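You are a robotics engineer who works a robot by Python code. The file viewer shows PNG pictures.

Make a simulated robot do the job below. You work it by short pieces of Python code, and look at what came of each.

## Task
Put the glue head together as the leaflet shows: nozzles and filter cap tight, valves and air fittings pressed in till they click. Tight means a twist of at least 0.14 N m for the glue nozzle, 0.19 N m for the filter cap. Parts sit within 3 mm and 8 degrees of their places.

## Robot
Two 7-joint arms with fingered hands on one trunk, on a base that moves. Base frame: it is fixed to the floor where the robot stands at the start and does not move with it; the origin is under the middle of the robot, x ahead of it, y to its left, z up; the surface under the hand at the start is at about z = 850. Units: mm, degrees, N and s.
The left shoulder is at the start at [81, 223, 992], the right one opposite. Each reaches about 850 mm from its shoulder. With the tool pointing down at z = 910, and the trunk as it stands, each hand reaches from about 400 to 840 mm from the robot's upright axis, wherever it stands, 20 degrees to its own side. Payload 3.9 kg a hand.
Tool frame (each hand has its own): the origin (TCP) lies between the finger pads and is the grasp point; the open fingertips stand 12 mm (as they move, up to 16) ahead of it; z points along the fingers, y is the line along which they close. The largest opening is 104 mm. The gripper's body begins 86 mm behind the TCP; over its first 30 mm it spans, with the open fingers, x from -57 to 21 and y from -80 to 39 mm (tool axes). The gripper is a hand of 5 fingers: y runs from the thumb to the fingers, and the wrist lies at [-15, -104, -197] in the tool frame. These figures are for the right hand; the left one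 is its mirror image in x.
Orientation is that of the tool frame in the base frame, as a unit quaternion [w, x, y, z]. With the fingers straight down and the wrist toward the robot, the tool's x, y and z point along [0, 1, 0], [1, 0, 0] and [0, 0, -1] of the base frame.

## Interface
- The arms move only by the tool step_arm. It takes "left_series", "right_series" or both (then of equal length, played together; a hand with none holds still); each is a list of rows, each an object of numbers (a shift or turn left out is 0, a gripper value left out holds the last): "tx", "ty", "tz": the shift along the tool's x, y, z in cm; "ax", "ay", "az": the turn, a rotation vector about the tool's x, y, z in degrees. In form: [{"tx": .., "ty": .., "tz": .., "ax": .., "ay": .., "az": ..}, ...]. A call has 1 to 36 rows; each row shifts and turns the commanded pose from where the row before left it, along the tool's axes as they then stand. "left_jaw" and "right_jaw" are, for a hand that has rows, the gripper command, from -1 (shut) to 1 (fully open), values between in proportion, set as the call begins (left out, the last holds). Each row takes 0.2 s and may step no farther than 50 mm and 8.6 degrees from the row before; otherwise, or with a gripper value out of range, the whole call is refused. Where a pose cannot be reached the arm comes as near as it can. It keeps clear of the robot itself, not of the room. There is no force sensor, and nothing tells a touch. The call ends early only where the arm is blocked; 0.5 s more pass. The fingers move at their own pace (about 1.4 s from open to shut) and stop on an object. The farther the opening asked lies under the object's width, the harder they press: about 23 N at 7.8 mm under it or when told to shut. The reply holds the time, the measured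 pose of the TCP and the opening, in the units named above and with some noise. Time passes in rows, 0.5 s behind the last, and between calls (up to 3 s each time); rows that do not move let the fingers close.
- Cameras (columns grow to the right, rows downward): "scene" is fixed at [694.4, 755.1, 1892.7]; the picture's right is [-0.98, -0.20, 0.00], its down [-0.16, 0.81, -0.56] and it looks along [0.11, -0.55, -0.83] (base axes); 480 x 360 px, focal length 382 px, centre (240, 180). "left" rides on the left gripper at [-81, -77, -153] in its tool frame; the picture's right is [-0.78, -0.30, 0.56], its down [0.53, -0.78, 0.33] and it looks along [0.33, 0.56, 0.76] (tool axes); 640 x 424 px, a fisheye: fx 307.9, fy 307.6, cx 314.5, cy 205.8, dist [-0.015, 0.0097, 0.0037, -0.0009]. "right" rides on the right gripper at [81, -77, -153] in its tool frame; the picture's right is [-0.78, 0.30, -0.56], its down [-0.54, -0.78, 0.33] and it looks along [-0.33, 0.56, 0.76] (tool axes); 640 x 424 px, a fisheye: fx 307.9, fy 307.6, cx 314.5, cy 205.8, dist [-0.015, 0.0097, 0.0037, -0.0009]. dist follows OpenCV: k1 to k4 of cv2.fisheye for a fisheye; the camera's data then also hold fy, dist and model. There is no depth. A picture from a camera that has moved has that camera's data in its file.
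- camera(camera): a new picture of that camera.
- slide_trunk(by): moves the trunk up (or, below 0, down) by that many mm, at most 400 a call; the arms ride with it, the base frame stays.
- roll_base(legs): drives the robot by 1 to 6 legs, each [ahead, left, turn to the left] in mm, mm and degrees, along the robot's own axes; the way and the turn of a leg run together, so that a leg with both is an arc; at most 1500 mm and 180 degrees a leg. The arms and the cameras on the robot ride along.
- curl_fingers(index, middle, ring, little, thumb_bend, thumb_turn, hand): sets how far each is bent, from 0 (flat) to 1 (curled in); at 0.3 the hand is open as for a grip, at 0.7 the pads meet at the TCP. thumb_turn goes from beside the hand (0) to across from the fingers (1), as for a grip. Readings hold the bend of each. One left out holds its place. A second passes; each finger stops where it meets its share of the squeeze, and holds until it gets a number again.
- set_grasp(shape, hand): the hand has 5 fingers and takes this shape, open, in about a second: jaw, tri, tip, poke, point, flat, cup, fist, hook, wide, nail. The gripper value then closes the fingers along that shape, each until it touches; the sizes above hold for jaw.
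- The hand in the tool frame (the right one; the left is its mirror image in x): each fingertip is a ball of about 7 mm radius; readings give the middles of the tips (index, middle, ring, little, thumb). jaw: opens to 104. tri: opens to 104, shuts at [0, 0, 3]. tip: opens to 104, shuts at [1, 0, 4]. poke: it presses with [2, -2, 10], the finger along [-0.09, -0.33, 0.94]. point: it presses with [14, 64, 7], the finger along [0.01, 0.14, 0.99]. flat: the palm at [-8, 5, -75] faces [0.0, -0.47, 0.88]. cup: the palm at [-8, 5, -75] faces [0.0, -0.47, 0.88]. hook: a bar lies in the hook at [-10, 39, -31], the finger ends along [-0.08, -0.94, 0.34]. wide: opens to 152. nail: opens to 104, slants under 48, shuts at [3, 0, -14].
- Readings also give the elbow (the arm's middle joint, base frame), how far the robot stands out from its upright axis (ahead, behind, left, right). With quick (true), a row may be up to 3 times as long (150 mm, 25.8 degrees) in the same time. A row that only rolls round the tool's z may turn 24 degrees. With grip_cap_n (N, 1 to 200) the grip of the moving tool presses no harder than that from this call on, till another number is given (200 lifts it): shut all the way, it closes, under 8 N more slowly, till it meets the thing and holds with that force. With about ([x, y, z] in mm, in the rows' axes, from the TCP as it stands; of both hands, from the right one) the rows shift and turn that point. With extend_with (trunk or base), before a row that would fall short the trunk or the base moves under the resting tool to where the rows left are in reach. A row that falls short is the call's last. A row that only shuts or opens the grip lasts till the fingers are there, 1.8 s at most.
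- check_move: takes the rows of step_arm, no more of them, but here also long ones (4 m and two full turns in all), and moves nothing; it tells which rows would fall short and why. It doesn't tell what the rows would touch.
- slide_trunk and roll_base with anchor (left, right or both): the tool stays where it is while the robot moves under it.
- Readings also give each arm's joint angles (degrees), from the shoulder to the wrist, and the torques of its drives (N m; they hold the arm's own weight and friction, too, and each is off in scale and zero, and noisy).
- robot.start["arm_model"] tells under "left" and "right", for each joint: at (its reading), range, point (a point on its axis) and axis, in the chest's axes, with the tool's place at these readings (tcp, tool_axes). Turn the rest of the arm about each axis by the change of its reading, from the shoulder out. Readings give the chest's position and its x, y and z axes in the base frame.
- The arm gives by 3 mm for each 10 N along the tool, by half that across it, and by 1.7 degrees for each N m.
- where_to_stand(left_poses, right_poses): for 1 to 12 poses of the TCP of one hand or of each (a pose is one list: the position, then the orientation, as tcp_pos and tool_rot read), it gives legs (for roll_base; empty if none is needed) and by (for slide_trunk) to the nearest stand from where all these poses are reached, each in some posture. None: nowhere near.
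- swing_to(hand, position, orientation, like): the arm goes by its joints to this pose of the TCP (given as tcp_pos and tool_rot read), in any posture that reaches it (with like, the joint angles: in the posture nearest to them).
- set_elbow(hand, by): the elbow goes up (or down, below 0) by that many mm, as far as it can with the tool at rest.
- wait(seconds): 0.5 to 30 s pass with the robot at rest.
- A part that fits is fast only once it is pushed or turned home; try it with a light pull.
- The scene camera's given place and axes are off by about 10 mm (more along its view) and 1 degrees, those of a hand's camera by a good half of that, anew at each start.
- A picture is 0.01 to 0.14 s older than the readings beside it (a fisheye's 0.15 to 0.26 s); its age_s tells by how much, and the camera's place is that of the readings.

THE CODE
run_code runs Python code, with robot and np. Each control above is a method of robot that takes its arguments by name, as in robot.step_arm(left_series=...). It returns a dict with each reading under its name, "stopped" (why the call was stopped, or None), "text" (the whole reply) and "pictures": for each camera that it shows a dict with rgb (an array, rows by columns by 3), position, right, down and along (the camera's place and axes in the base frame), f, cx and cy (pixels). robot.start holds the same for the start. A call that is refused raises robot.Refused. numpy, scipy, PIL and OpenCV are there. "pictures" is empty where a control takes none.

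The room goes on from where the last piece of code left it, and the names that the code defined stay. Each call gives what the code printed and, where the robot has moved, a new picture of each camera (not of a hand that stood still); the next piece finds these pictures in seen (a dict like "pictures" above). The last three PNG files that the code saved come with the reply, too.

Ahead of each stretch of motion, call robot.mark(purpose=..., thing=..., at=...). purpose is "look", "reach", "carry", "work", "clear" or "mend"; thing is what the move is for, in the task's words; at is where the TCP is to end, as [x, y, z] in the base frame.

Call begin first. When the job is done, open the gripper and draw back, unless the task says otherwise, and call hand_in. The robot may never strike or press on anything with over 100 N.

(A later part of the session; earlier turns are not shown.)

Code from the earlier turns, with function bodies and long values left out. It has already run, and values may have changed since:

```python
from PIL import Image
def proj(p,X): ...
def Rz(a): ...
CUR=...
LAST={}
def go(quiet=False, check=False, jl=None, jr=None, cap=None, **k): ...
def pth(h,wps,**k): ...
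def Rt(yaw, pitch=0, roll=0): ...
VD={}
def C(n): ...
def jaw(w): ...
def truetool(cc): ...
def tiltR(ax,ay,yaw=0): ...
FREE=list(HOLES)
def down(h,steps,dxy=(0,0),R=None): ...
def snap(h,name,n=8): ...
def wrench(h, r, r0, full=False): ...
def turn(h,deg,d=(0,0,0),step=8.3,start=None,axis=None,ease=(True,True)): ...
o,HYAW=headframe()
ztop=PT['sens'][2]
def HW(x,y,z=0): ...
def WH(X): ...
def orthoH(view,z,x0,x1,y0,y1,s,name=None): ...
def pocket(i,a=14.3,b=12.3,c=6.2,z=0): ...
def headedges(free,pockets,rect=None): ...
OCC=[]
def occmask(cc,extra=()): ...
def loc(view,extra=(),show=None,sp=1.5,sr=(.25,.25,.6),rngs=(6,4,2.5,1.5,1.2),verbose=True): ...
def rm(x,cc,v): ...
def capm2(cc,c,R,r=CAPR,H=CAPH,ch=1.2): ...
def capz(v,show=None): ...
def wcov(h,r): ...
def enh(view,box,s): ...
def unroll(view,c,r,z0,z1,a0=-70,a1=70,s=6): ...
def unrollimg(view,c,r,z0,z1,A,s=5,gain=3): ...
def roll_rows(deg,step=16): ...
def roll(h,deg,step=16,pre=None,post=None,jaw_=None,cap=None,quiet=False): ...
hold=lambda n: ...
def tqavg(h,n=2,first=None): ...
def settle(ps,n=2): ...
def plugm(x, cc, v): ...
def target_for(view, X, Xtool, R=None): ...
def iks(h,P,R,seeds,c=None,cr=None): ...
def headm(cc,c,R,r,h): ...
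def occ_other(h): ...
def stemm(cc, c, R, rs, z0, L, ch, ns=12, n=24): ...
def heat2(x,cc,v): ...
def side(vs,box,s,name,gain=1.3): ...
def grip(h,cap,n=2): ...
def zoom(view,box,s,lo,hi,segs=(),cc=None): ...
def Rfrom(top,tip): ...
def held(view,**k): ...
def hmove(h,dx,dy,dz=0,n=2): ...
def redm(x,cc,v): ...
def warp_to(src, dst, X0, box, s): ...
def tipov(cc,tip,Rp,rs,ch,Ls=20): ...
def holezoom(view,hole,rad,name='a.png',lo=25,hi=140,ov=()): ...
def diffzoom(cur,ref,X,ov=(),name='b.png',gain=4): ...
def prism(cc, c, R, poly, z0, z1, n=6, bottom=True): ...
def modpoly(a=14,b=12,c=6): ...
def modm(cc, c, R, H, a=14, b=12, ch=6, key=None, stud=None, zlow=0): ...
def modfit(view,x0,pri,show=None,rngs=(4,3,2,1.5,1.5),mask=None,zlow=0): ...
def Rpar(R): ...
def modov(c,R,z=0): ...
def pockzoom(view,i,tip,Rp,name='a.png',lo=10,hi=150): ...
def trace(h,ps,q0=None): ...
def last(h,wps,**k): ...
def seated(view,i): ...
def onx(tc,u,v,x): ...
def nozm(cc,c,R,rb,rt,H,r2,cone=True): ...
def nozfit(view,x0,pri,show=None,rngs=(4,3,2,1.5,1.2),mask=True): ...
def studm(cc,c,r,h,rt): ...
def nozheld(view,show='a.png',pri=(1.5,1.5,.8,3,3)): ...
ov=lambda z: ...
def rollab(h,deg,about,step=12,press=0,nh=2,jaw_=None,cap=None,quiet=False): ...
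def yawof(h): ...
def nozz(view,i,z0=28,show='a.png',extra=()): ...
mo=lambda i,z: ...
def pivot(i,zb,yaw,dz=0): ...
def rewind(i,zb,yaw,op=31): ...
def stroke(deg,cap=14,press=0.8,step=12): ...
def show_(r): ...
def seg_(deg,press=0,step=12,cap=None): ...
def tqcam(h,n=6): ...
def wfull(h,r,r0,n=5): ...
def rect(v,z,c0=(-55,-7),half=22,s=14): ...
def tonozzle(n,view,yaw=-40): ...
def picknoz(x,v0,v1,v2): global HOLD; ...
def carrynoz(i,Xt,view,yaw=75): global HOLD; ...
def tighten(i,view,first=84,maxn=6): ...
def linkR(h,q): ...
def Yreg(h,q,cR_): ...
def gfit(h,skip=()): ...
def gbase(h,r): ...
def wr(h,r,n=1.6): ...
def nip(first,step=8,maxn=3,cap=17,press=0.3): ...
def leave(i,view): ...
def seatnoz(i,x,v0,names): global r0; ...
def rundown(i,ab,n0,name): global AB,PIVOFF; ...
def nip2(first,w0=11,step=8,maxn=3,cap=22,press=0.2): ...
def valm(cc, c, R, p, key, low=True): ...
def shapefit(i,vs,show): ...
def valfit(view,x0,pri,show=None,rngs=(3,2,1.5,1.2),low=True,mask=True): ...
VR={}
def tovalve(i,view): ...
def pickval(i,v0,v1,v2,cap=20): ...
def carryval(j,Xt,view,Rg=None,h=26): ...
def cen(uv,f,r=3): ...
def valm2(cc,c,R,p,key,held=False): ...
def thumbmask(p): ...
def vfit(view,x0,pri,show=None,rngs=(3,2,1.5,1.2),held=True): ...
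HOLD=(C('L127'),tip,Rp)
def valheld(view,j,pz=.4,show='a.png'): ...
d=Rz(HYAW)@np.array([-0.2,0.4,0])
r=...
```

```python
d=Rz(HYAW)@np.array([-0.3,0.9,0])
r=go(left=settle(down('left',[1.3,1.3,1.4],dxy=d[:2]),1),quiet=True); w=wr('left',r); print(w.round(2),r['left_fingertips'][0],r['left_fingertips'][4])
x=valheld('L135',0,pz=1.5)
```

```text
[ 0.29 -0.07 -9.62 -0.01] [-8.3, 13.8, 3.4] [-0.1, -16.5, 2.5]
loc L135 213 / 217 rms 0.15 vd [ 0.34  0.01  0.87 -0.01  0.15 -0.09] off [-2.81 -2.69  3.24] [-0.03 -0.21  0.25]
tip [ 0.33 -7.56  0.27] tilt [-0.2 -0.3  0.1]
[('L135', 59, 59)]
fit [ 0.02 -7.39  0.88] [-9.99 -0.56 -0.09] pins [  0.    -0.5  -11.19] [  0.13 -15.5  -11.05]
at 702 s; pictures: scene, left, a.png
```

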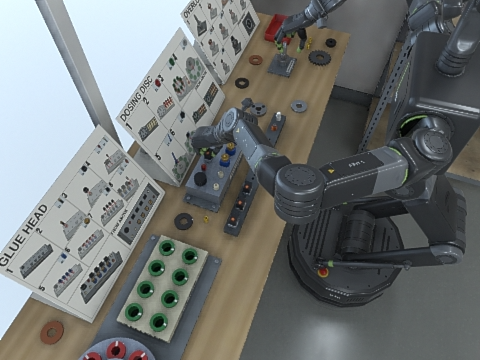

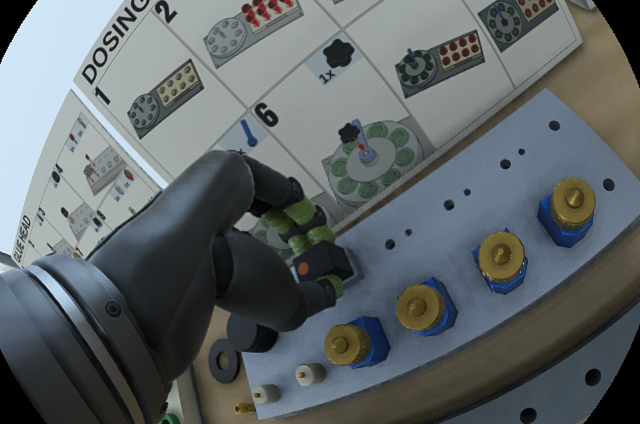

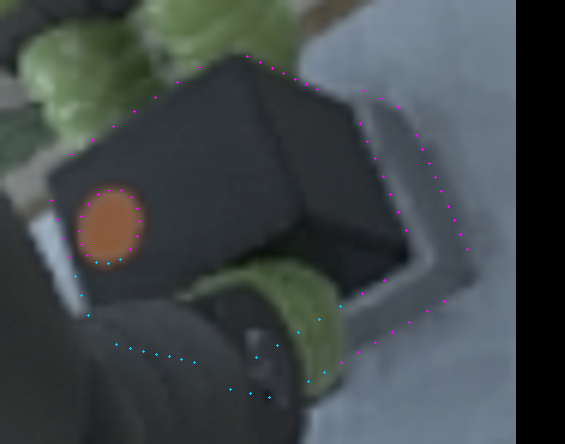

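```python
r=go(left=settle(down('left',[1.5,1.5]),1),quiet=True); w=wr('left',r); print(w.round(2))
x=valheld('L136',0,pz=1.5,show=None)
robot.mark(purpose='work',thing='light pull on the first valve',at=HW(0,-7,35).round().tolist())
up=-w[2]*0.66+3.3
r=go(left=settle(down('left',[-up/5]*5),2),quiet=True); w=wr('left',r); print(round(up,1),w.round(2))
x=valheld('L137',0,pz=1.5)
```

```text
[  0.16   0.15 -11.77  -0.02]
loc L136 209 / 215 rms 0.15 vd [ 1.03  0.05 -0.72 -0.06  0.11 -0.1 ] off [-2.23 -2.51  4.87] [-0.06 -0.25  0.23]
tip [ 0.9  -7.29 -1.11] tilt [-0.2 -0.3  0.1]
[('L136', 60, 60)]
fit [ 0.02 -7.51 -0.29] [-10.42  -1.14   1.04] pins [ -0.16  -0.79 -12.45] [ -0.14 -15.78 -12.11]
11.1 [-0.65  0.61  2.59 -0.03]
loc L137 214 / 216 rms 0.17 vd [ 0.59 -0.14  0.68  0.09  0.2  -0.08] off [-2.28 -2.17 -5.26] [0.14 0.24 0.33]
tip [ 0.49 -6.9  -0.16] tilt [-0.1  0.2  0.2]
[('L137', 59, 60)]
fit [-0.02 -7.35 -0.33] [-9.9  -0.84  1.42] pins [ -0.35  -0.58 -12.46] [ -0.2  -15.57 -12.18]
at 704 s; pictures: scene, a.png
```

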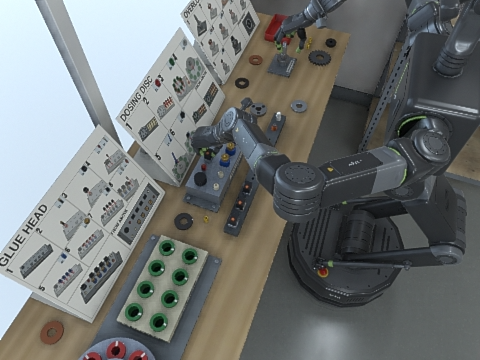

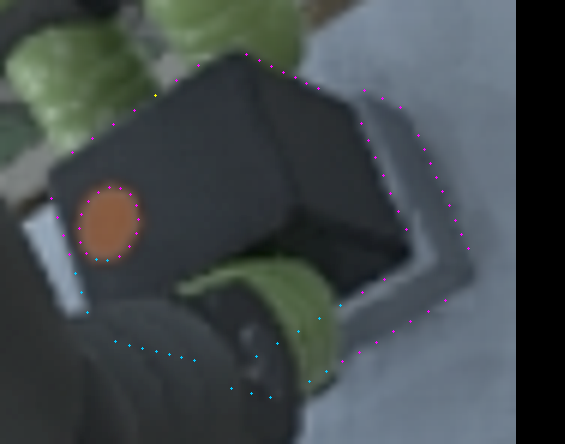

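```python
r=go(left=settle(down('left',[-1.3,-1.3]),2),quiet=True); w=wr('left',r); print(w.round(2))
x=valheld('L138',0,pz=1.5)
```

```text
[-0.86 -1.68  7.13 -0.06]
loc L138 213 / 216 rms 0.17 vd [ 0.18  0.77  0.4   0.01  0.16 -0.1 ] off [-1.87 -1.38 -7.05] [0.11 0.28 0.33]
tip [ 0.73 -6.08  0.65] tilt [-0.1  0.3  0.2]
[('L138', 64, 64)]
fit [ 0.13 -7.14 -0.11] [-10.45  -1.71   1.51] pins [ -0.12  -0.55 -12.34] [ -0.11 -15.54 -11.82]
at 705 s; pictures: scene, a.png
```

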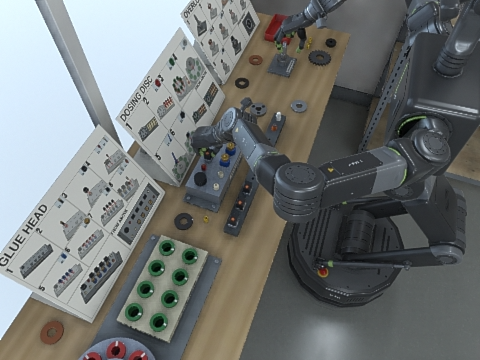

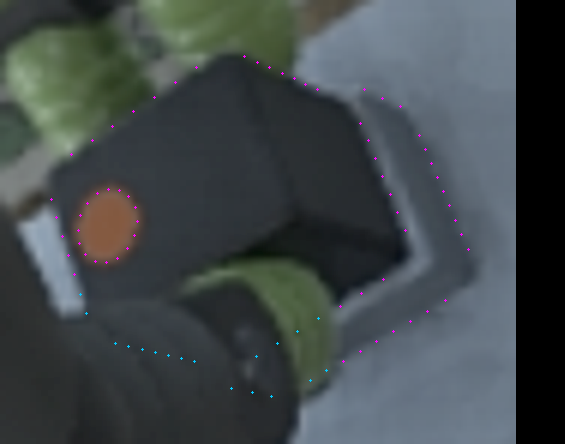

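```python
print(FREE)
def relval(j,view):
    robot.mark(purpose='clear',thing='valve',at=(CUR['left'][0]+[0,0,35]).round().tolist())
    go(left=down('left',[3,1,0]),jl=jaw(34),quiet=True)
    for n in ('v%da'%(j+1),'v%db'%(j+1)):
        if n in FREE: FREE.remove(n)
    OCC.append((HW(0,-7-48*j),20,ztop,ztop+38))
    snap('left',view,4); loc(view); x=vfit(view,list(HW(0,-7-48*j,0))+[HYAW,0,0],[.3,.3,2,2,2,2]); print('free valve',WH(x[:3]).round(2),x[3:].round(1))
def tovalve(i,view):
    x=VR[i]; Rg=Rt(-10.3); Pg=x[:3]+[0,0,37.1-4.3]-np.array([-3.0,-1.6,-2.4])
    robot.mark(purpose='reach',thing='valve in the rack',at=Pg.round().tolist())
    P,R=CUR['left']
    ps=pth('left',[(np.r_[P[:2],972],R),(np.r_[0.55*P[:2]+0.45*Pg[:2],982],Rg),(Pg+[0,0,58],Rg),(Pg+[0,0,22],Rg)],v=26,blend=12)
    r=go(left=settle(ps),jl=jaw(36),quiet=True); snap('left',view); loc(view)
    y=vfit(view,x,[2,2,.5,2,.1,.1],held=False); print(y.round(2),(y-x).round(2)); return y
def pickval(i,y,v0,v1,v2,cap=20):
    global HOLD
    Rg=Rt(-10.3); Pg=target_for(v0,y[:3]+[0,0,37.1],[0,-0.8,-4.6],Rg)
    r=go(left=settle(pth('left',[(Pg+[0,0,11],Rg),(Pg,Rg)],v=10,blend=6)),quiet=True)
    snap('left',v1,4); loc(v1); y1=vfit(v1,y,[2,2,.3,2,.3,.3],held=False); Pt,Rr=truetool(C(v1)); tt=Rr.T@(y1[:3]+[0,0,37.1]-Pt); print('open: top in tool',tt.round(2))
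    e=tt-[0,-0.8,-4.6]
    if abs(e[0])>1.6 or abs(e[1])>1.8 or abs(e[2])>1.8: go(left=settle([(CUR['left'][0]+Rg@e,Rg)],1),quiet=True)
    r=grip('left',cap); snap('left',v2); loc(v2)
    y2=vfit(v2,y1,[2,2,.2,4,3,3],held=False,show='b.png'); Pt,Rr=truetool(C(v2)); Xt=Rr.T@(y2[:3]-Pt); print('held',y2.round(2),'in tool',Xt.round(2))
    HOLD=(C(v2),y2[:3].copy(),tiltR(y2[4],y2[5],y2[3])); return y2,Xt,Rr
relval(0,'L139')
y=tovalve(2,'L140'); y2,Xt,Rr=pickval(2,y,'L140','L141','L142')
```

```text
['v1a', 'v1b', 'v2a', 'v2b', 'v3a', 'v3b', 'v4a', 'v4b', 'fB', 'fF']
loc L139 203 / 203 rms 0.15 vd [-0.21  0.28  0.36  0.03  0.02 -0.02] off [-1.05 -1.77 -2.84] [0.  0.1 0.3]
[('L139', 65, 65)]
free valve [ 0.1  -7.11  0.17] [-10.   -1.9   1.7]
loc L140 107 / 107 rms 0.12 vd [-0.44  0.61  0.29 -0.17  0.07 -0.18] off [-1.57 -1.06 -3.03] [-0.11 -0.08  0.03]
[('L140', 65, 67)]
[786.55 140.13 876.33 -10.56   0.    -0.04] [ 0.13  0.13 -0.67 -1.47 -0.   -0.02]
loc L141 68 / 68 rms 0.12 vd [ 0.52  0.    0.09  0.05  0.09 -0.07] off [-1.39 -1.02 -2.82] [ 0.02 -0.03  0.07]
[('L141', 68, 68)]
open: top in tool [ 0.43 -1.2  -4.36]
tips [-8.5, 13.4, 4.2] [8.1, 14.2, 4.1] [0.0, -16.5, 2.9] w 14.9 (array([ 0.48, -0.21]), 16.3, 3.73)
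loc L142 69 / 69 rms 0.11 vd [ 0.35 -0.26  0.03  0.04  0.06 -0.06] off [-1.58 -1.4  -2.54] [-0.   -0.08  0.09]
[('L142', 54, 55)]
held [785.57 140.25 876.24 -11.83  -0.49   0.03] in tool [ 0.29 -1.88 33.08]
at 713 s; pictures: scene, left, b.png
```

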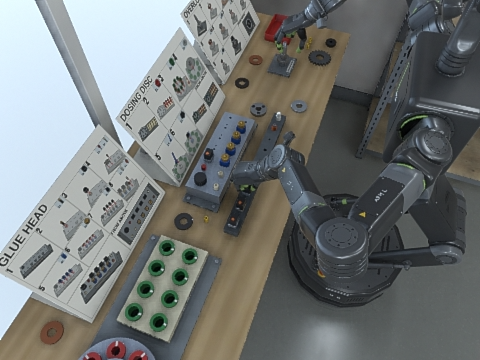

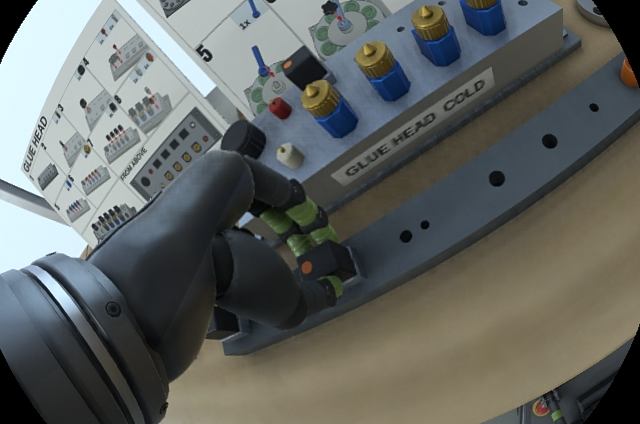

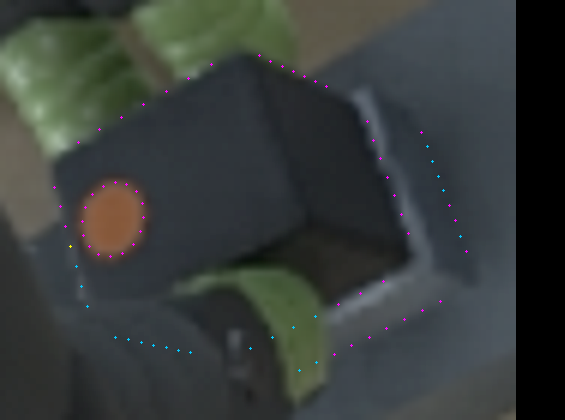

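```python
def bringval(j,y2,Xt,Rr,n):
    global HOLD
    Rp=tiltR(y2[4]-0.2,y2[5]-0.1,y2[3]+0.5); Rg=Rz(HYAW)@Rp.T@Rr
    r,c,tip,Rp=carryval(j,Xt,'L%d'%n,Rg,h=22)
    x=vfit('L%d'%n,list(tip)+Rpar(Rp),[2,2,.5,4,3,3]); print('hover',(WH(x[:3])+[0,48*j,0]).round(2),x[3:].round(2))
    tip=x[:3].copy(); Rp=tiltR(x[4]-0.2,x[5]-0.1,x[3]+0.5); HOLD=(C('L%d'%n),tip,Rp)
    Pt,Rr=truetool(C('L%d'%n)); Dm=Rz(HYAW)@Rp.T; Xt=Rr.T@(tip-Pt); Rn=Dm@CUR['left'][1]
    Pn=HW(0,-7-48*j,16)-Dm@Rr@Xt-np.array([-2.7,-1.4,-3.3])
    r=go(left=settle(pth('left',[(Pn,Rn)],n=3)),quiet=True); print(wr('left',r).round(2))
    return valheld('L%d'%(n+1),j)
x=bringval(1,y2,Xt,Rr,143)
```

```text
left P [916.7  11.5 958.1] err [-1.4 -1.5 -4.1] rerr [0.  0.  0.1] w 14.6 q [106.3, 37.4, -113.9, 97.9, 62.6, -57.6, 71.9] tq [15.57, -0.64, 6.98, -1.52, -0.76, 0.33, 0.03] elb [677.3, 297.2, 1237.6]
t 717.1 stopped None chest [313.9, -58.1, 1179.4]
loc L143 196 / 203 rms 0.16 vd [ 0.55 -1.01 -0.29  0.17  0.01  0.05] off [-0.96 -1.84 -4.27] [ 0.16 -0.03  0.04]
tip [  1.37 -55.51  20.03] tilt [ 0.3  0.1 -0.5]
[('L143', 64, 64)]
hover [ 1.32 -6.99 19.67] [-10.77   1.06   0.78]
[-0.09 -1.35 -1.02 -0.05]
loc L144 198 / 203 rms 0.17 vd [ 1.33  0.12 -0.2   0.08  0.07 -0.07] off [-1.05 -1.07 -3.58] [0.19 0.05 0.23]
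tip [  1.5  -54.37  15.73] tilt [0.  0.1 0.2]
[('L144', 64, 64)]
fit [ 1.5  -6.28 15.61] [-10.79   0.27   0.34] pins [1.46 0.76 3.63] [  1.38 -14.24   3.58]
at 718 s; pictures: scene, left, a.png
```

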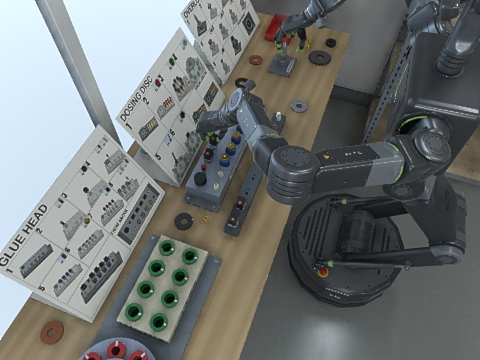

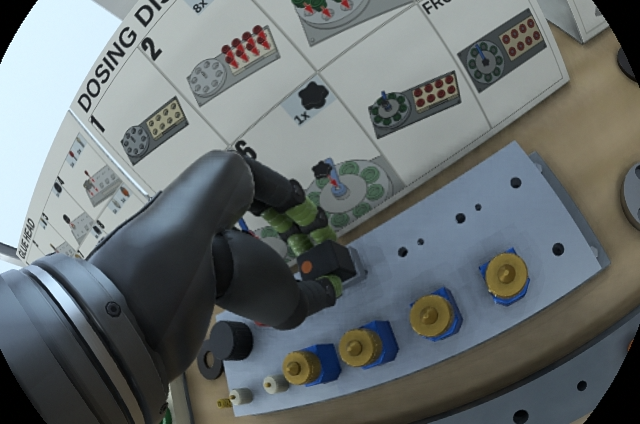

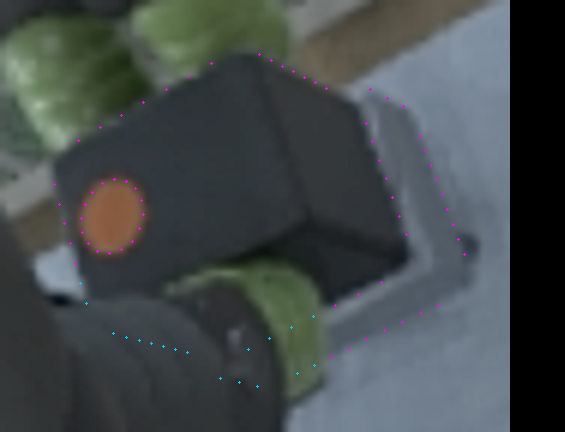

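```python
def enterval(j,x,n):
    for k in range(3):
        p=WH(x[:3])+[0,48*j,0]; e=np.array([0,-7.3])-p[:2]
        if np.linalg.norm(e)<0.65: break
        r=go(left=hmove('left',e[0]*0.9,e[1]*0.9,-max(0,min(2,p[2]-13.3))),quiet=True); print(wr('left',r).round(2)); x=valheld('L%d'%n,j); n+=1
    p=WH(x[:3])+[0,48*j,0]; e=np.array([0,-7.3])-p[:2]; d=Rz(HYAW)@np.r_[e*0.7,0]; dz=p[2]-6.2+1.9
    r=go(left=settle(down('left',[dz/7]*7,dxy=d[:2]),1),quiet=True); w=wr('left',r); print(w.round(2)); x=valheld('L%d'%n,j,pz=1); return x,w,n+1
x,w,n=enterval(1,x,145)
```

```text
[-0.14  0.9   0.92  0.05]
loc L145 193 / 197 rms 0.18 vd [ 0.39 -0.17  0.4   0.06  0.05 -0.  ] off [-1.89 -1.88 -2.92] [0.21 0.09 0.27]
tip [ -0.54 -56.23  14.39] tilt [0.  0.1 0.2]
[('L145', 64, 64)]
fit [-0.55 -8.23 14.23] [-10.58   0.15   0.46] pins [-0.64 -1.21  2.24] [ -0.67 -16.21   2.22]
[-0.39  0.33  1.29 -0.07]
loc L146 194 / 197 rms 0.16 vd [ 0.51  1.03  0.41  0.12  0.02 -0.04] off [-1.95 -1.18 -4.05] [0.21 0.09 0.25]
tip [ -0.23 -54.72  12.32] tilt [0.  0.1 0.2]
[('L146', 64, 64)]
fit [-0.33 -6.75 12.19] [-10.46   0.12   0.61] pins [-0.46  0.25  0.19] [ -0.46 -14.75   0.19]
[-0.84  0.17 -3.43  0.  ]
loc L147 190 / 197 rms 0.17 vd [ 0.8  -0.36  0.44  0.13  0.09 -0.01] off [-1.84 -1.24 -1.51] [0.19 0.02 0.24]
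tip [  0.16 -55.15   6.98] tilt [0.  0.1 0.2]
[('L147', 64, 64)]
fit [ 0.23 -7.37  6.77] [-10.2   -0.34   0.57] pins [ 0.09 -0.46 -5.28] [  0.17 -15.46  -5.17]
at 721 s; pictures: scene, left, a.png
```

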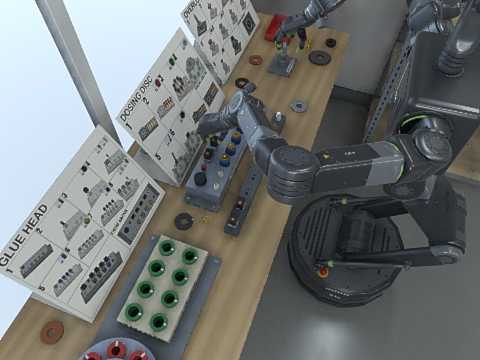

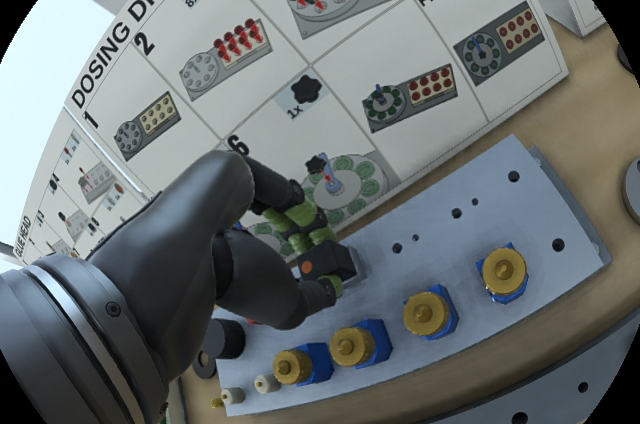

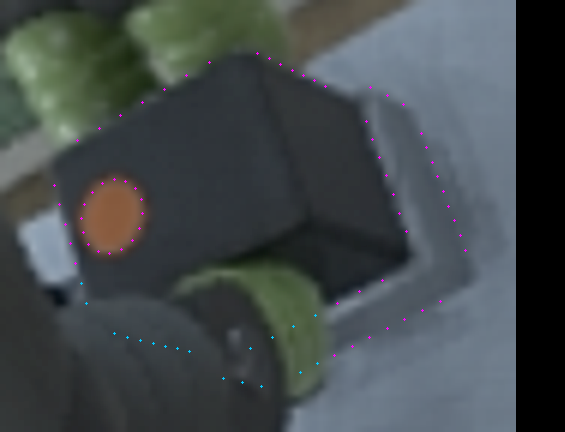

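```python
def clickval(j,x,n,name):
    robot.mark(purpose='work',thing='press the %s valve in'%name,at=HW(0,-7-48*j,33).round().tolist())
    dz=WH(x[:3])[2]+7.6; d=Rz(HYAW)@np.array([-0.3,0.5,0]); P,R=CUR['left']
    r=go(left=settle([(P+(d+[0,0,-dz])*s,R) for s in np.linspace(0,1,8)[1:]]),quiet=True); w=wr('left',r); print('press',w.round(2))
    x=valheld('L%d'%n,j,pz=1.5,show=None)
    if WH(x[:3])[2]>1.3: print('not home'); return False
    robot.mark(purpose='work',thing='light pull on the %s valve'%name,at=HW(0,-7-48*j,35).round().tolist())
    up=-w[2]*0.7+5.0; P,R=CUR['left']
    r=go(left=settle([(P+(-d+[0,0,up])*s,R) for s in np.linspace(0,1,6)[1:]]),quiet=True); w=wr('left',r); print('pull',round(up,1),w.round(2))
    x=valheld('L%d'%(n+1),j,pz=1.5); return WH(x[:3])[2]<1.2 and w[2]>4
ok=clickval(1,x,n,'second'); print(ok)
```

```text
press [  1.4    0.27 -11.85   0.04]
loc L148 186 / 190 rms 0.16 vd [ 0.49 -0.41 -0.03  0.16  0.11 -0.09] off [-1.26 -1.24  4.8 ] [ 0.03 -0.35  0.3 ]
tip [  0.66 -54.59  -1.1 ] tilt [-0.1 -0.3  0.3]
[('L148', 64, 64)]
fit [ 0.23 -7.22 -0.46] [-10.58  -0.6    0.93] pins [  0.07  -0.38 -12.55] [  0.04 -15.38 -12.36]
pull 13.3 [ 1.44 -0.23  8.48 -0.02]
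loc L149 187 / 192 rms 0.15 vd [ 0.31  0.32 -0.67  0.09  0.06 -0.08] off [-1.42 -0.65 -6.86] [0.31 0.2  0.32]
tip [  0.35 -54.44   0.56] tilt [0.1 0.3 0.3]
[('L149', 63, 63)]
fit [ 0.   -7.43  0.12] [-10.41  -0.35   0.92] pins [ -0.18  -0.53 -11.94] [ -0.16 -15.53 -11.81]
True
at 725 s; pictures: scene, left, a.png
```

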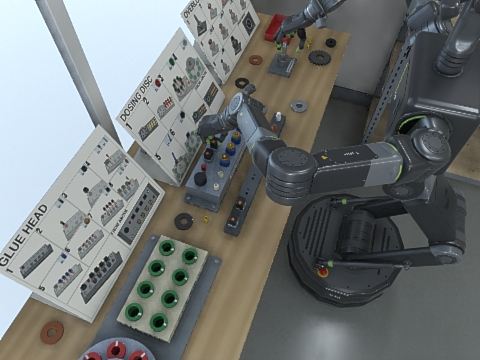

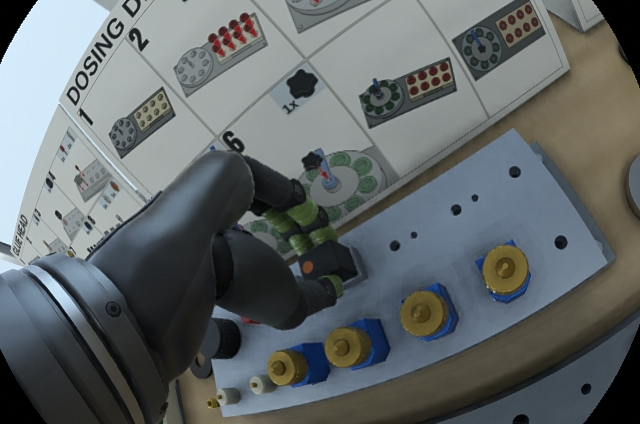

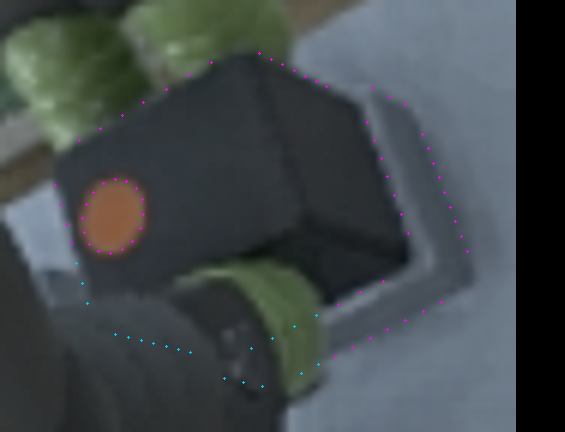

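```python
relval(1,'L150')
y=tovalve(1,'L151'); y2,Xt,Rr=pickval(1,y,'L151','L152','L153')
if abs(y2[3]-HYAW)<6 and np.abs(y2[4:]).max()<4 and LAST['r']['left_width']>11:
    x=bringval(2,y2,Xt,Rr,154)
```

```text
loc L150 181 / 181 rms 0.14 vd [ 0.25 -0.3   0.54  0.05 -0.03 -0.03] off [-0.96 -1.88 -2.8 ] [0.12 0.01 0.23]
[('L150', 67, 67)]
free valve [  0.23 -55.18  -0.48] [-9.7  0.   1.1]
loc L151 79 / 79 rms 0.1 vd [ 0.99  0.78 -1.2   0.06  0.04 -0.09] off [-3.15 -2.31 -3.25] [ 0.17  0.09 -0.08]
[('L151', 65, 66)]
[797.   197.   876.34 -10.12   0.    -0.01] [-0.24  0.26 -0.66 -0.18  0.01 -0.01]
loc L152 61 / 61 rms 0.14 vd [ 1.26  0.03  0.14 -0.02  0.09 -0.07] off [-1.8  -1.99 -2.91] [ 0.06  0.09 -0.16]
[('L152', 66, 66)]
open: top in tool [-0.02 -1.96 -4.09]
tips [-8.3, 14.1, 4.7] [8.7, 14.4, 4.3] [1.0, -16.6, 3.0] w 14.0 (array([ 0.45, -0.01]), 16.6, 4.0)
loc L153 61 / 61 rms 0.13 vd [ 0.99 -0.16 -0.16  0.01  0.08 -0.06] off [-2.06 -2.06 -3.26] [ 0.08  0.08 -0.16]
[('L153', 58, 58)]
held [796.98 197.86 876.16 -10.56  -0.34   0.36] in tool [ 0.36 -1.96 32.67]
left P [907.5 -37.3 958.3] err [-1.8 -3.  -3.5] rerr [ 0.1 -0.3 -0. ] w 13.8 q [104.3, 31.2, -111.0, 96.7, 61.4, -60.4, 75.0] tq [15.58, 0.44, 7.12, -1.44, -0.72, 0.36, 0.01] elb [689.2, 264.7, 1232.1]
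t 738.4 stopped None chest [313.5, -57.8, 1178.8]
loc L154 148 / 155 rms 0.17 vd [ 0.15  0.07 -0.53  0.02 -0.   -0.05] off [-2.03 -2.85 -4.18] [ 0.17 -0.2  -0.  ]
tip [   0.59 -104.68   20.11] tilt [ 0.4 -0.  -0.5]
[('L154', 64, 64)]
hover [ 0.46 -7.98 19.67] [-12.59   0.76   1.11]
[-0.18  0.69  0.91  0.01]
loc L155 155 / 158 rms 0.17 vd [ 0.54  0.93  0.7  -0.2  -0.01  0.16] off [-2.3  -1.57 -4.51] [ 0.11 -0.04  0.21]
tip [   0.34 -103.15   14.79] tilt [-0.1  0.1  0.2]
[('L155', 64, 64)]
fit [ 0.32 -7.7  14.61] [-10.04  -0.21   0.24] pins [ 0.23 -0.76  2.58] [  0.34 -15.76   2.65]
at 740 s; pictures: scene, left, b.png, a.png
```

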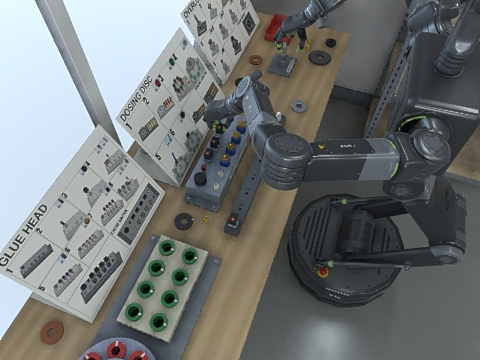

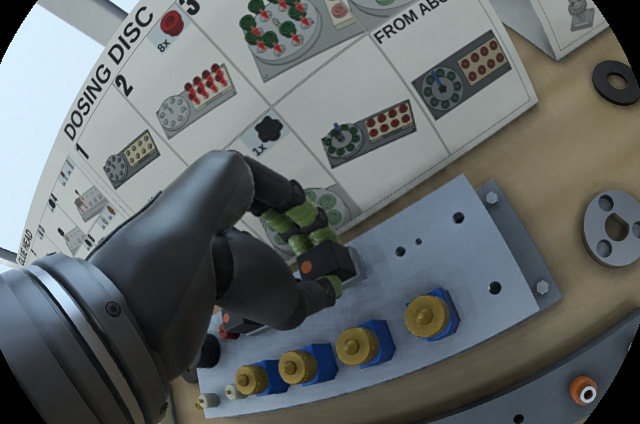

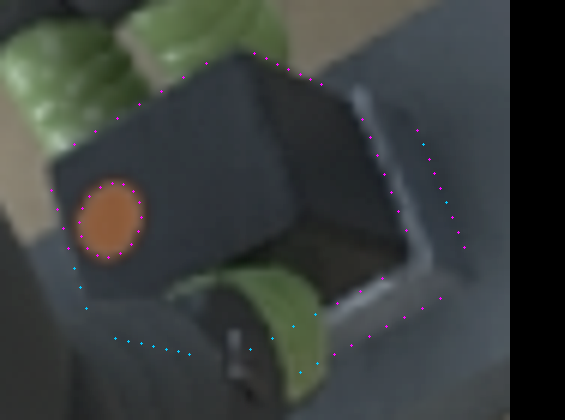

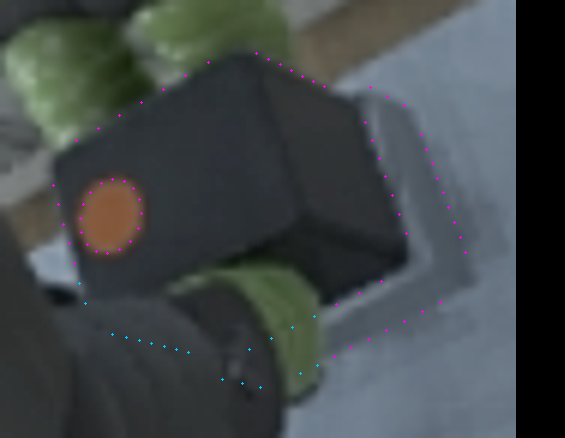

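```python
def enterval(j,x,n):
    for k in range(3):
        p=WH(x[:3])+[0,48*j,0]; e=np.array([0,-7.3])-p[:2]
        if np.linalg.norm(e)<0.65: break
        r=go(left=hmove('left',e[0]*0.7,e[1]*0.7,-max(0,min(2,p[2]-13.0))),quiet=True); print(wr('left',r).round(2)); x=valheld('L%d'%n,j); n+=1
    p=WH(x[:3])+[0,48*j,0]; e=np.array([0,-7.3])-p[:2]; d=Rz(HYAW)@np.r_[e*0.6,0]; dz=p[2]-6.2+2.2
    r=go(left=settle(down('left',[dz/7]*7,dxy=d[:2]),1),quiet=True); w=wr('left',r); print(w.round(2)); x=valheld('L%d'%n,j,pz=1); return x,w,n+1
x,w,n=enterval(2,x,156)
if WH(x[:3])[2]<7.6 and w[2]>-5.5 and np.abs(x[4:]).max()<2:
    ok=clickval(2,x,n,'third'); print(ok)
```

```text
[ 0.17 -1.11 -2.98  0.07]
loc L156 153 / 157 rms 0.17 vd [-0.24  0.31 -0.52  0.11 -0.08 -0.02] off [-2.18 -1.68 -1.72] [ 0.33 -0.14  0.06]
tip [   0.32 -102.85    6.97] tilt [0.1 0.1 0.1]
[('L156', 64, 64)]
fit [ 0.29 -7.04  6.78] [-10.17   0.51   0.27] pins [ 0.18  0.05 -5.17] [  0.26 -14.95  -5.29]
press [  0.9   -0.06 -12.68   0.05]
loc L157 148 / 150 rms 0.16 vd [ 0.1  -0.   -0.87  0.1  -0.02 -0.01] off [-1.76 -1.89  4.39] [ 0.12 -0.47  0.15]
tip [   0.68 -102.58   -1.3 ] tilt [-0.  -0.3  0.1]
[('L157', 64, 64)]
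fit [ 0.08 -7.25 -0.61] [-10.21  -0.79   1.16] pins [ -0.16  -0.46 -12.73] [ -0.09 -15.46 -12.47]
pull 13.9 [-0.29  0.35  8.84 -0.07]
loc L158 149 / 151 rms 0.16 vd [-0.06 -0.47 -1.35  0.24 -0.01 -0.07] off [-1.94 -1.27 -7.85] [0.49 0.05 0.06]
tip [   0.35 -102.34    0.35] tilt [0.3 0.3 0.1]
[('L158', 63, 63)]
fit [ 0.11 -7.2  -0.5 ] [-9.9  -0.49  1.  ] pins [ -0.14  -0.34 -12.58] [  0.01 -15.34 -12.41]
True
at 745 s; pictures: scene, left, a.png
```

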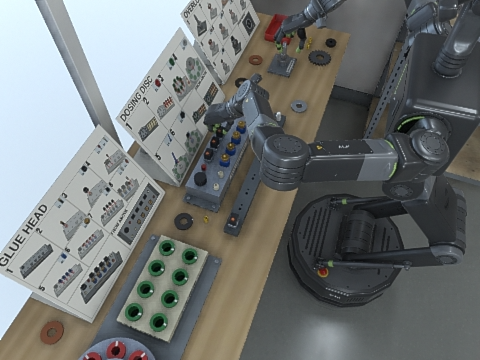

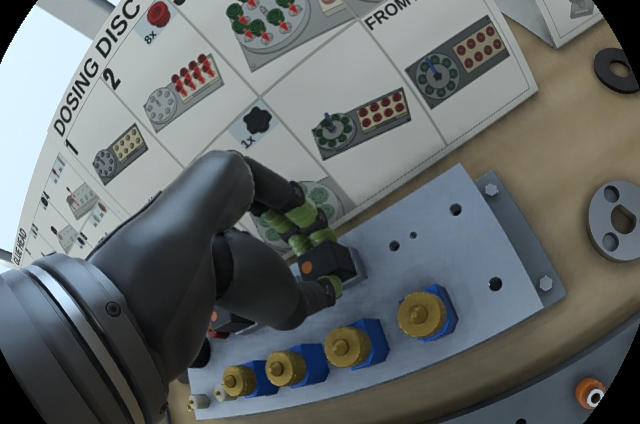

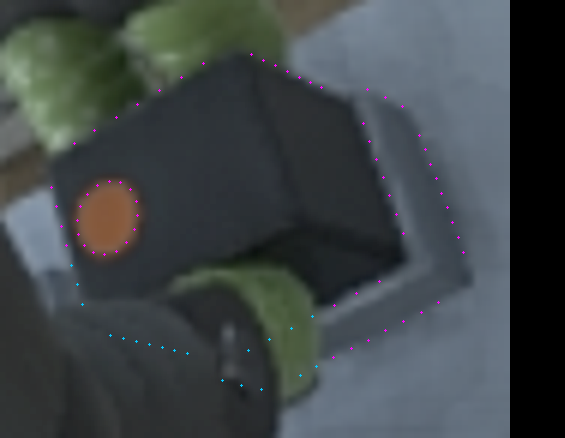

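```python
relval(2,'L159')
y=tovalve(0,'L160'); y2,Xt,Rr=pickval(0,y,'L160','L161','L162')
if abs(y2[3]-HYAW)<6 and np.abs(y2[4:]).max()<4 and LAST['r']['left_width']>11:
    x=bringval(3,y2,Xt,Rr,163)
```

```text
loc L159 141 / 142 rms 0.17 vd [ 0.56  0.39  0.62  0.08 -0.03 -0.06] off [-2.05 -0.64 -3.06] [ 0.32 -0.06  0.07]
[('L159', 71, 71)]
free valve [   0.2  -103.07   -0.78] [-9.8 -0.4  0.9]
loc L160 69 / 69 rms 0.09 vd [-0.72  0.24 -0.63  0.03  0.12 -0.11] off [-4.29 -0.53 -2.55] [-0.01 -0.1   0.08]
[('L160', 68, 68)]
[807.58 253.88 876.43 -10.13  -0.02   0.01] [ 0.49 -0.18 -0.57 -1.51  0.02 -0.01]
loc L161 62 / 62 rms 0.09 vd [ 0.74 -0.32 -0.02 -0.05  0.05 -0.16] off [-3.22 -1.85 -3.23] [ 0.   -0.04  0.05]
[('L161', 65, 65)]
open: top in tool [ 1.42 -2.2  -5.14]
tips [-8.3, 14.5, 3.6] [8.3, 15.1, 5.0] [-0.6, -15.6, 2.9] w 15.5 (array([0.51, 0.72]), 16.36, 3.83)
loc L162 62 / 62 rms 0.09 vd [ 0.8  -0.38 -0.05 -0.02  0.05 -0.16] off [-3.24 -1.51 -3.11] [ 0.03 -0.06  0.07]
[('L162', 57, 57)]
held [808.48 253.95 876.27  -9.02   0.15   1.  ] in tool [ 0.99 -1.16 32.09]
left P [895.9 -83.6 958.6] err [-3.3 -1.9 -2.6] rerr [0.3 0.2 0.3] w 14.8 q [105.4, 24.6, -111.1, 95.0, 62.1, -61.5, 78.7] tq [16.43, 0.43, 7.0, -1.73, -0.73, 0.22, 0.0] elb [702.4, 228.4, 1235.9]
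t 759.5 stopped None chest [314.8, -58.7, 1174.0]
loc L163 99 / 108 rms 0.16 vd [ 1.17 -1.12 -0.71  0.01 -0.06 -0.08] off [-1.57 -3.49 -3.62] [0.37 0.1  0.19]
tip [   0.97 -153.14   20.69] tilt [ 0.5  0.3 -0.3]
[('L163', 61, 62)]
hover [ 0.61 -9.88 20.44] [-11.25  -1.3    1.67]
[-0.07  0.54  0.7   0.02]
loc L164 101 / 103 rms 0.18 vd [ 1.1   0.27 -0.28  0.1  -0.1   0.08] off [-2.35 -1.19 -4.38] [0.12 0.18 0.  ]
tip [   0.3  -150.87   14.92] tilt [-0.3  0.  -0.2]
[('L164', 61, 62)]
fit [ 0.32 -6.76 14.74] [-11.36  -0.03   0.22] pins [0.39 0.22 2.74] [  0.15 -14.77   2.75]
at 761 s; pictures: scene, left, b.png, a.png
```

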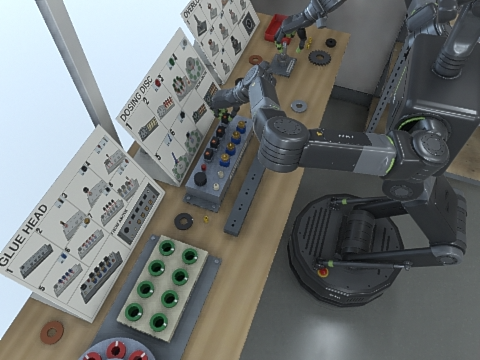

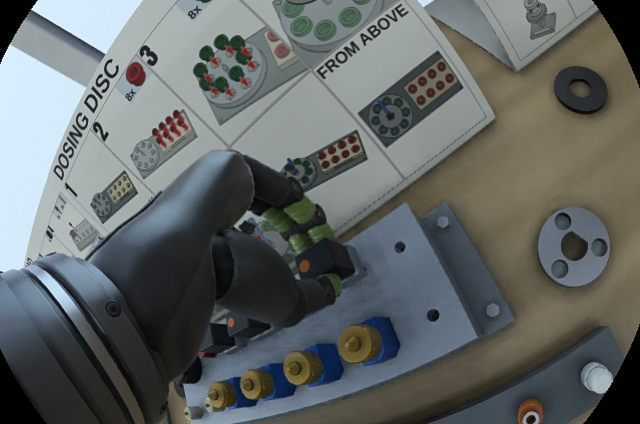

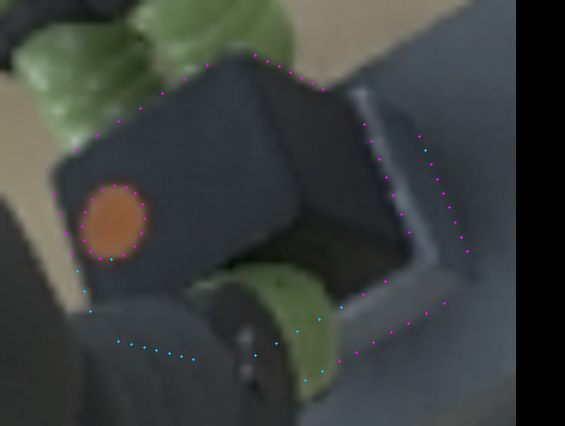

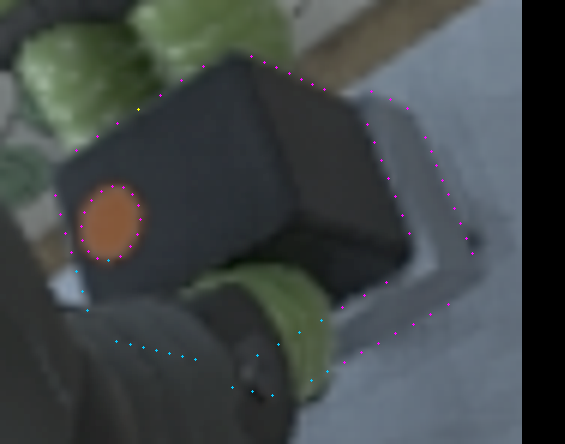

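```python
x,w,n=enterval(3,x,165)
if WH(x[:3])[2]<7.6 and w[2]>-5.5 and np.abs(x[4:]).max()<2:
    ok=clickval(3,x,n,'fourth'); print(ok)
```

```text
[ 0.16 -1.72 -2.83  0.08]
loc L165 96 / 99 rms 0.18 vd [ 0.97 -0.08 -0.26  0.13 -0.03 -0.01] off [-2.15 -1.25 -1.46] [ 0.29 -0.25  0.02]
tip [   0.53 -151.08    7.09] tilt [-0.  -0.4 -0.2]
[('L165', 58, 59)]
fit [ 0.2  -6.7   6.63] [-10.7    0.45   0.73] pins [ 0.06  0.37 -5.33] [  0.   -14.63  -5.41]
press [  1.09  -0.58 -11.63   0.02]
loc L166 88 / 92 rms 0.15 vd [ 0.56  0.58  0.24  0.06 -0.   -0.13] off [-1.91 -1.68  4.93] [ 0.05 -0.52  0.02]
tip [   0.72 -151.06   -0.76] tilt [-0.2 -0.7 -0.2]
[('L166', 63, 64)]
fit [-0.08 -7.25 -0.43] [-9.99 -1.03  1.77] pins [ -0.47  -0.53 -12.59] [ -0.34 -15.53 -12.24]
pull 13.1 [-2.26 -1.59  7.88 -0.03]
loc L167 91 / 93 rms 0.17 vd [ 1.31 -0.55 -0.32  0.19 -0.09  0.01] off [-1.91 -1.24 -6.99] [ 0.35 -0.05 -0.08]
tip [   0.65 -151.01    0.48] tilt [ 0.  -0.1 -0.3]
[('L167', 61, 61)]
fit [-0.06 -7.12 -0.44] [-10.22  -0.91   1.41] pins [ -0.35  -0.36 -12.58] [ -0.28 -15.36 -12.28]
True
at 766 s; pictures: scene, left, a.png
```

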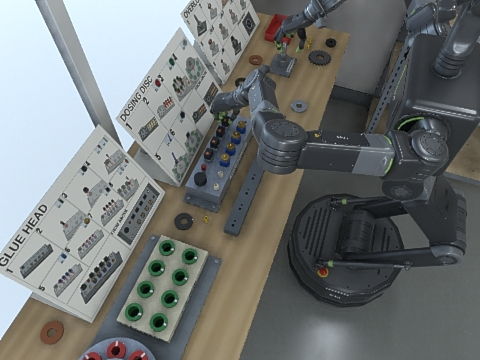

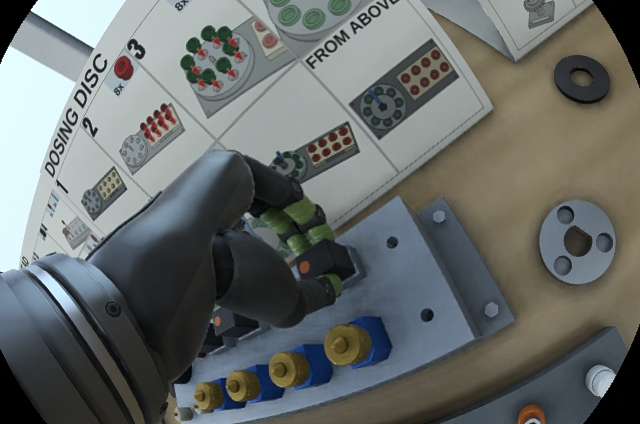

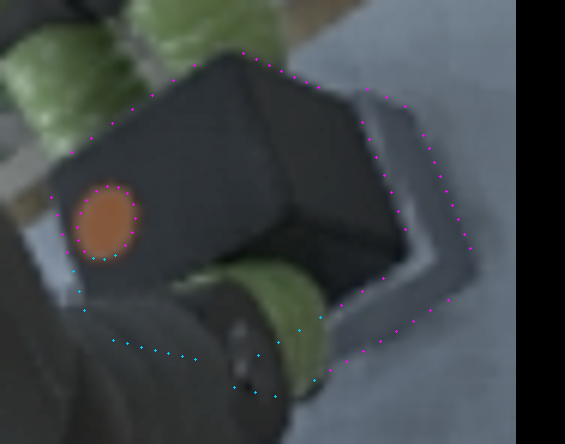

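```python
relval(3,'L168')
FO=np.array([737.8,-122.7,875.5]); FW=np.array([729,-170,875.5])
ims=[]
for v in ['L110','L109','L124','L80','L108','R39','R15','L114']:
    if v not in VD: loc(v,verbose=False) if v not in ('R15',) else None
    for F,h in ((FO,12),(FW,20)):
        u,w=proj(C(v),F+[0,0,h]).round().astype(int); ims.append(zoom(v,(u-32,w-32,u+32,w+32),6,0,200))
Image.fromarray(np.vstack([np.hstack(ims[k:k+4]) for k in (0,4,8,12)])).save('a.png')
```

```text
loc L168 82 / 82 rms 0.15 vd [ 1.88  0.04  0.1   0.13 -0.09  0.04] off [-1.53 -1.4  -2.97] [ 0.25 -0.26  0.01]
[('L168', 70, 70)]
free valve [   0.18 -150.99   -0.49] [-9.8 -1.5  1.4]
at 767 s; pictures: scene, left, a.png
```

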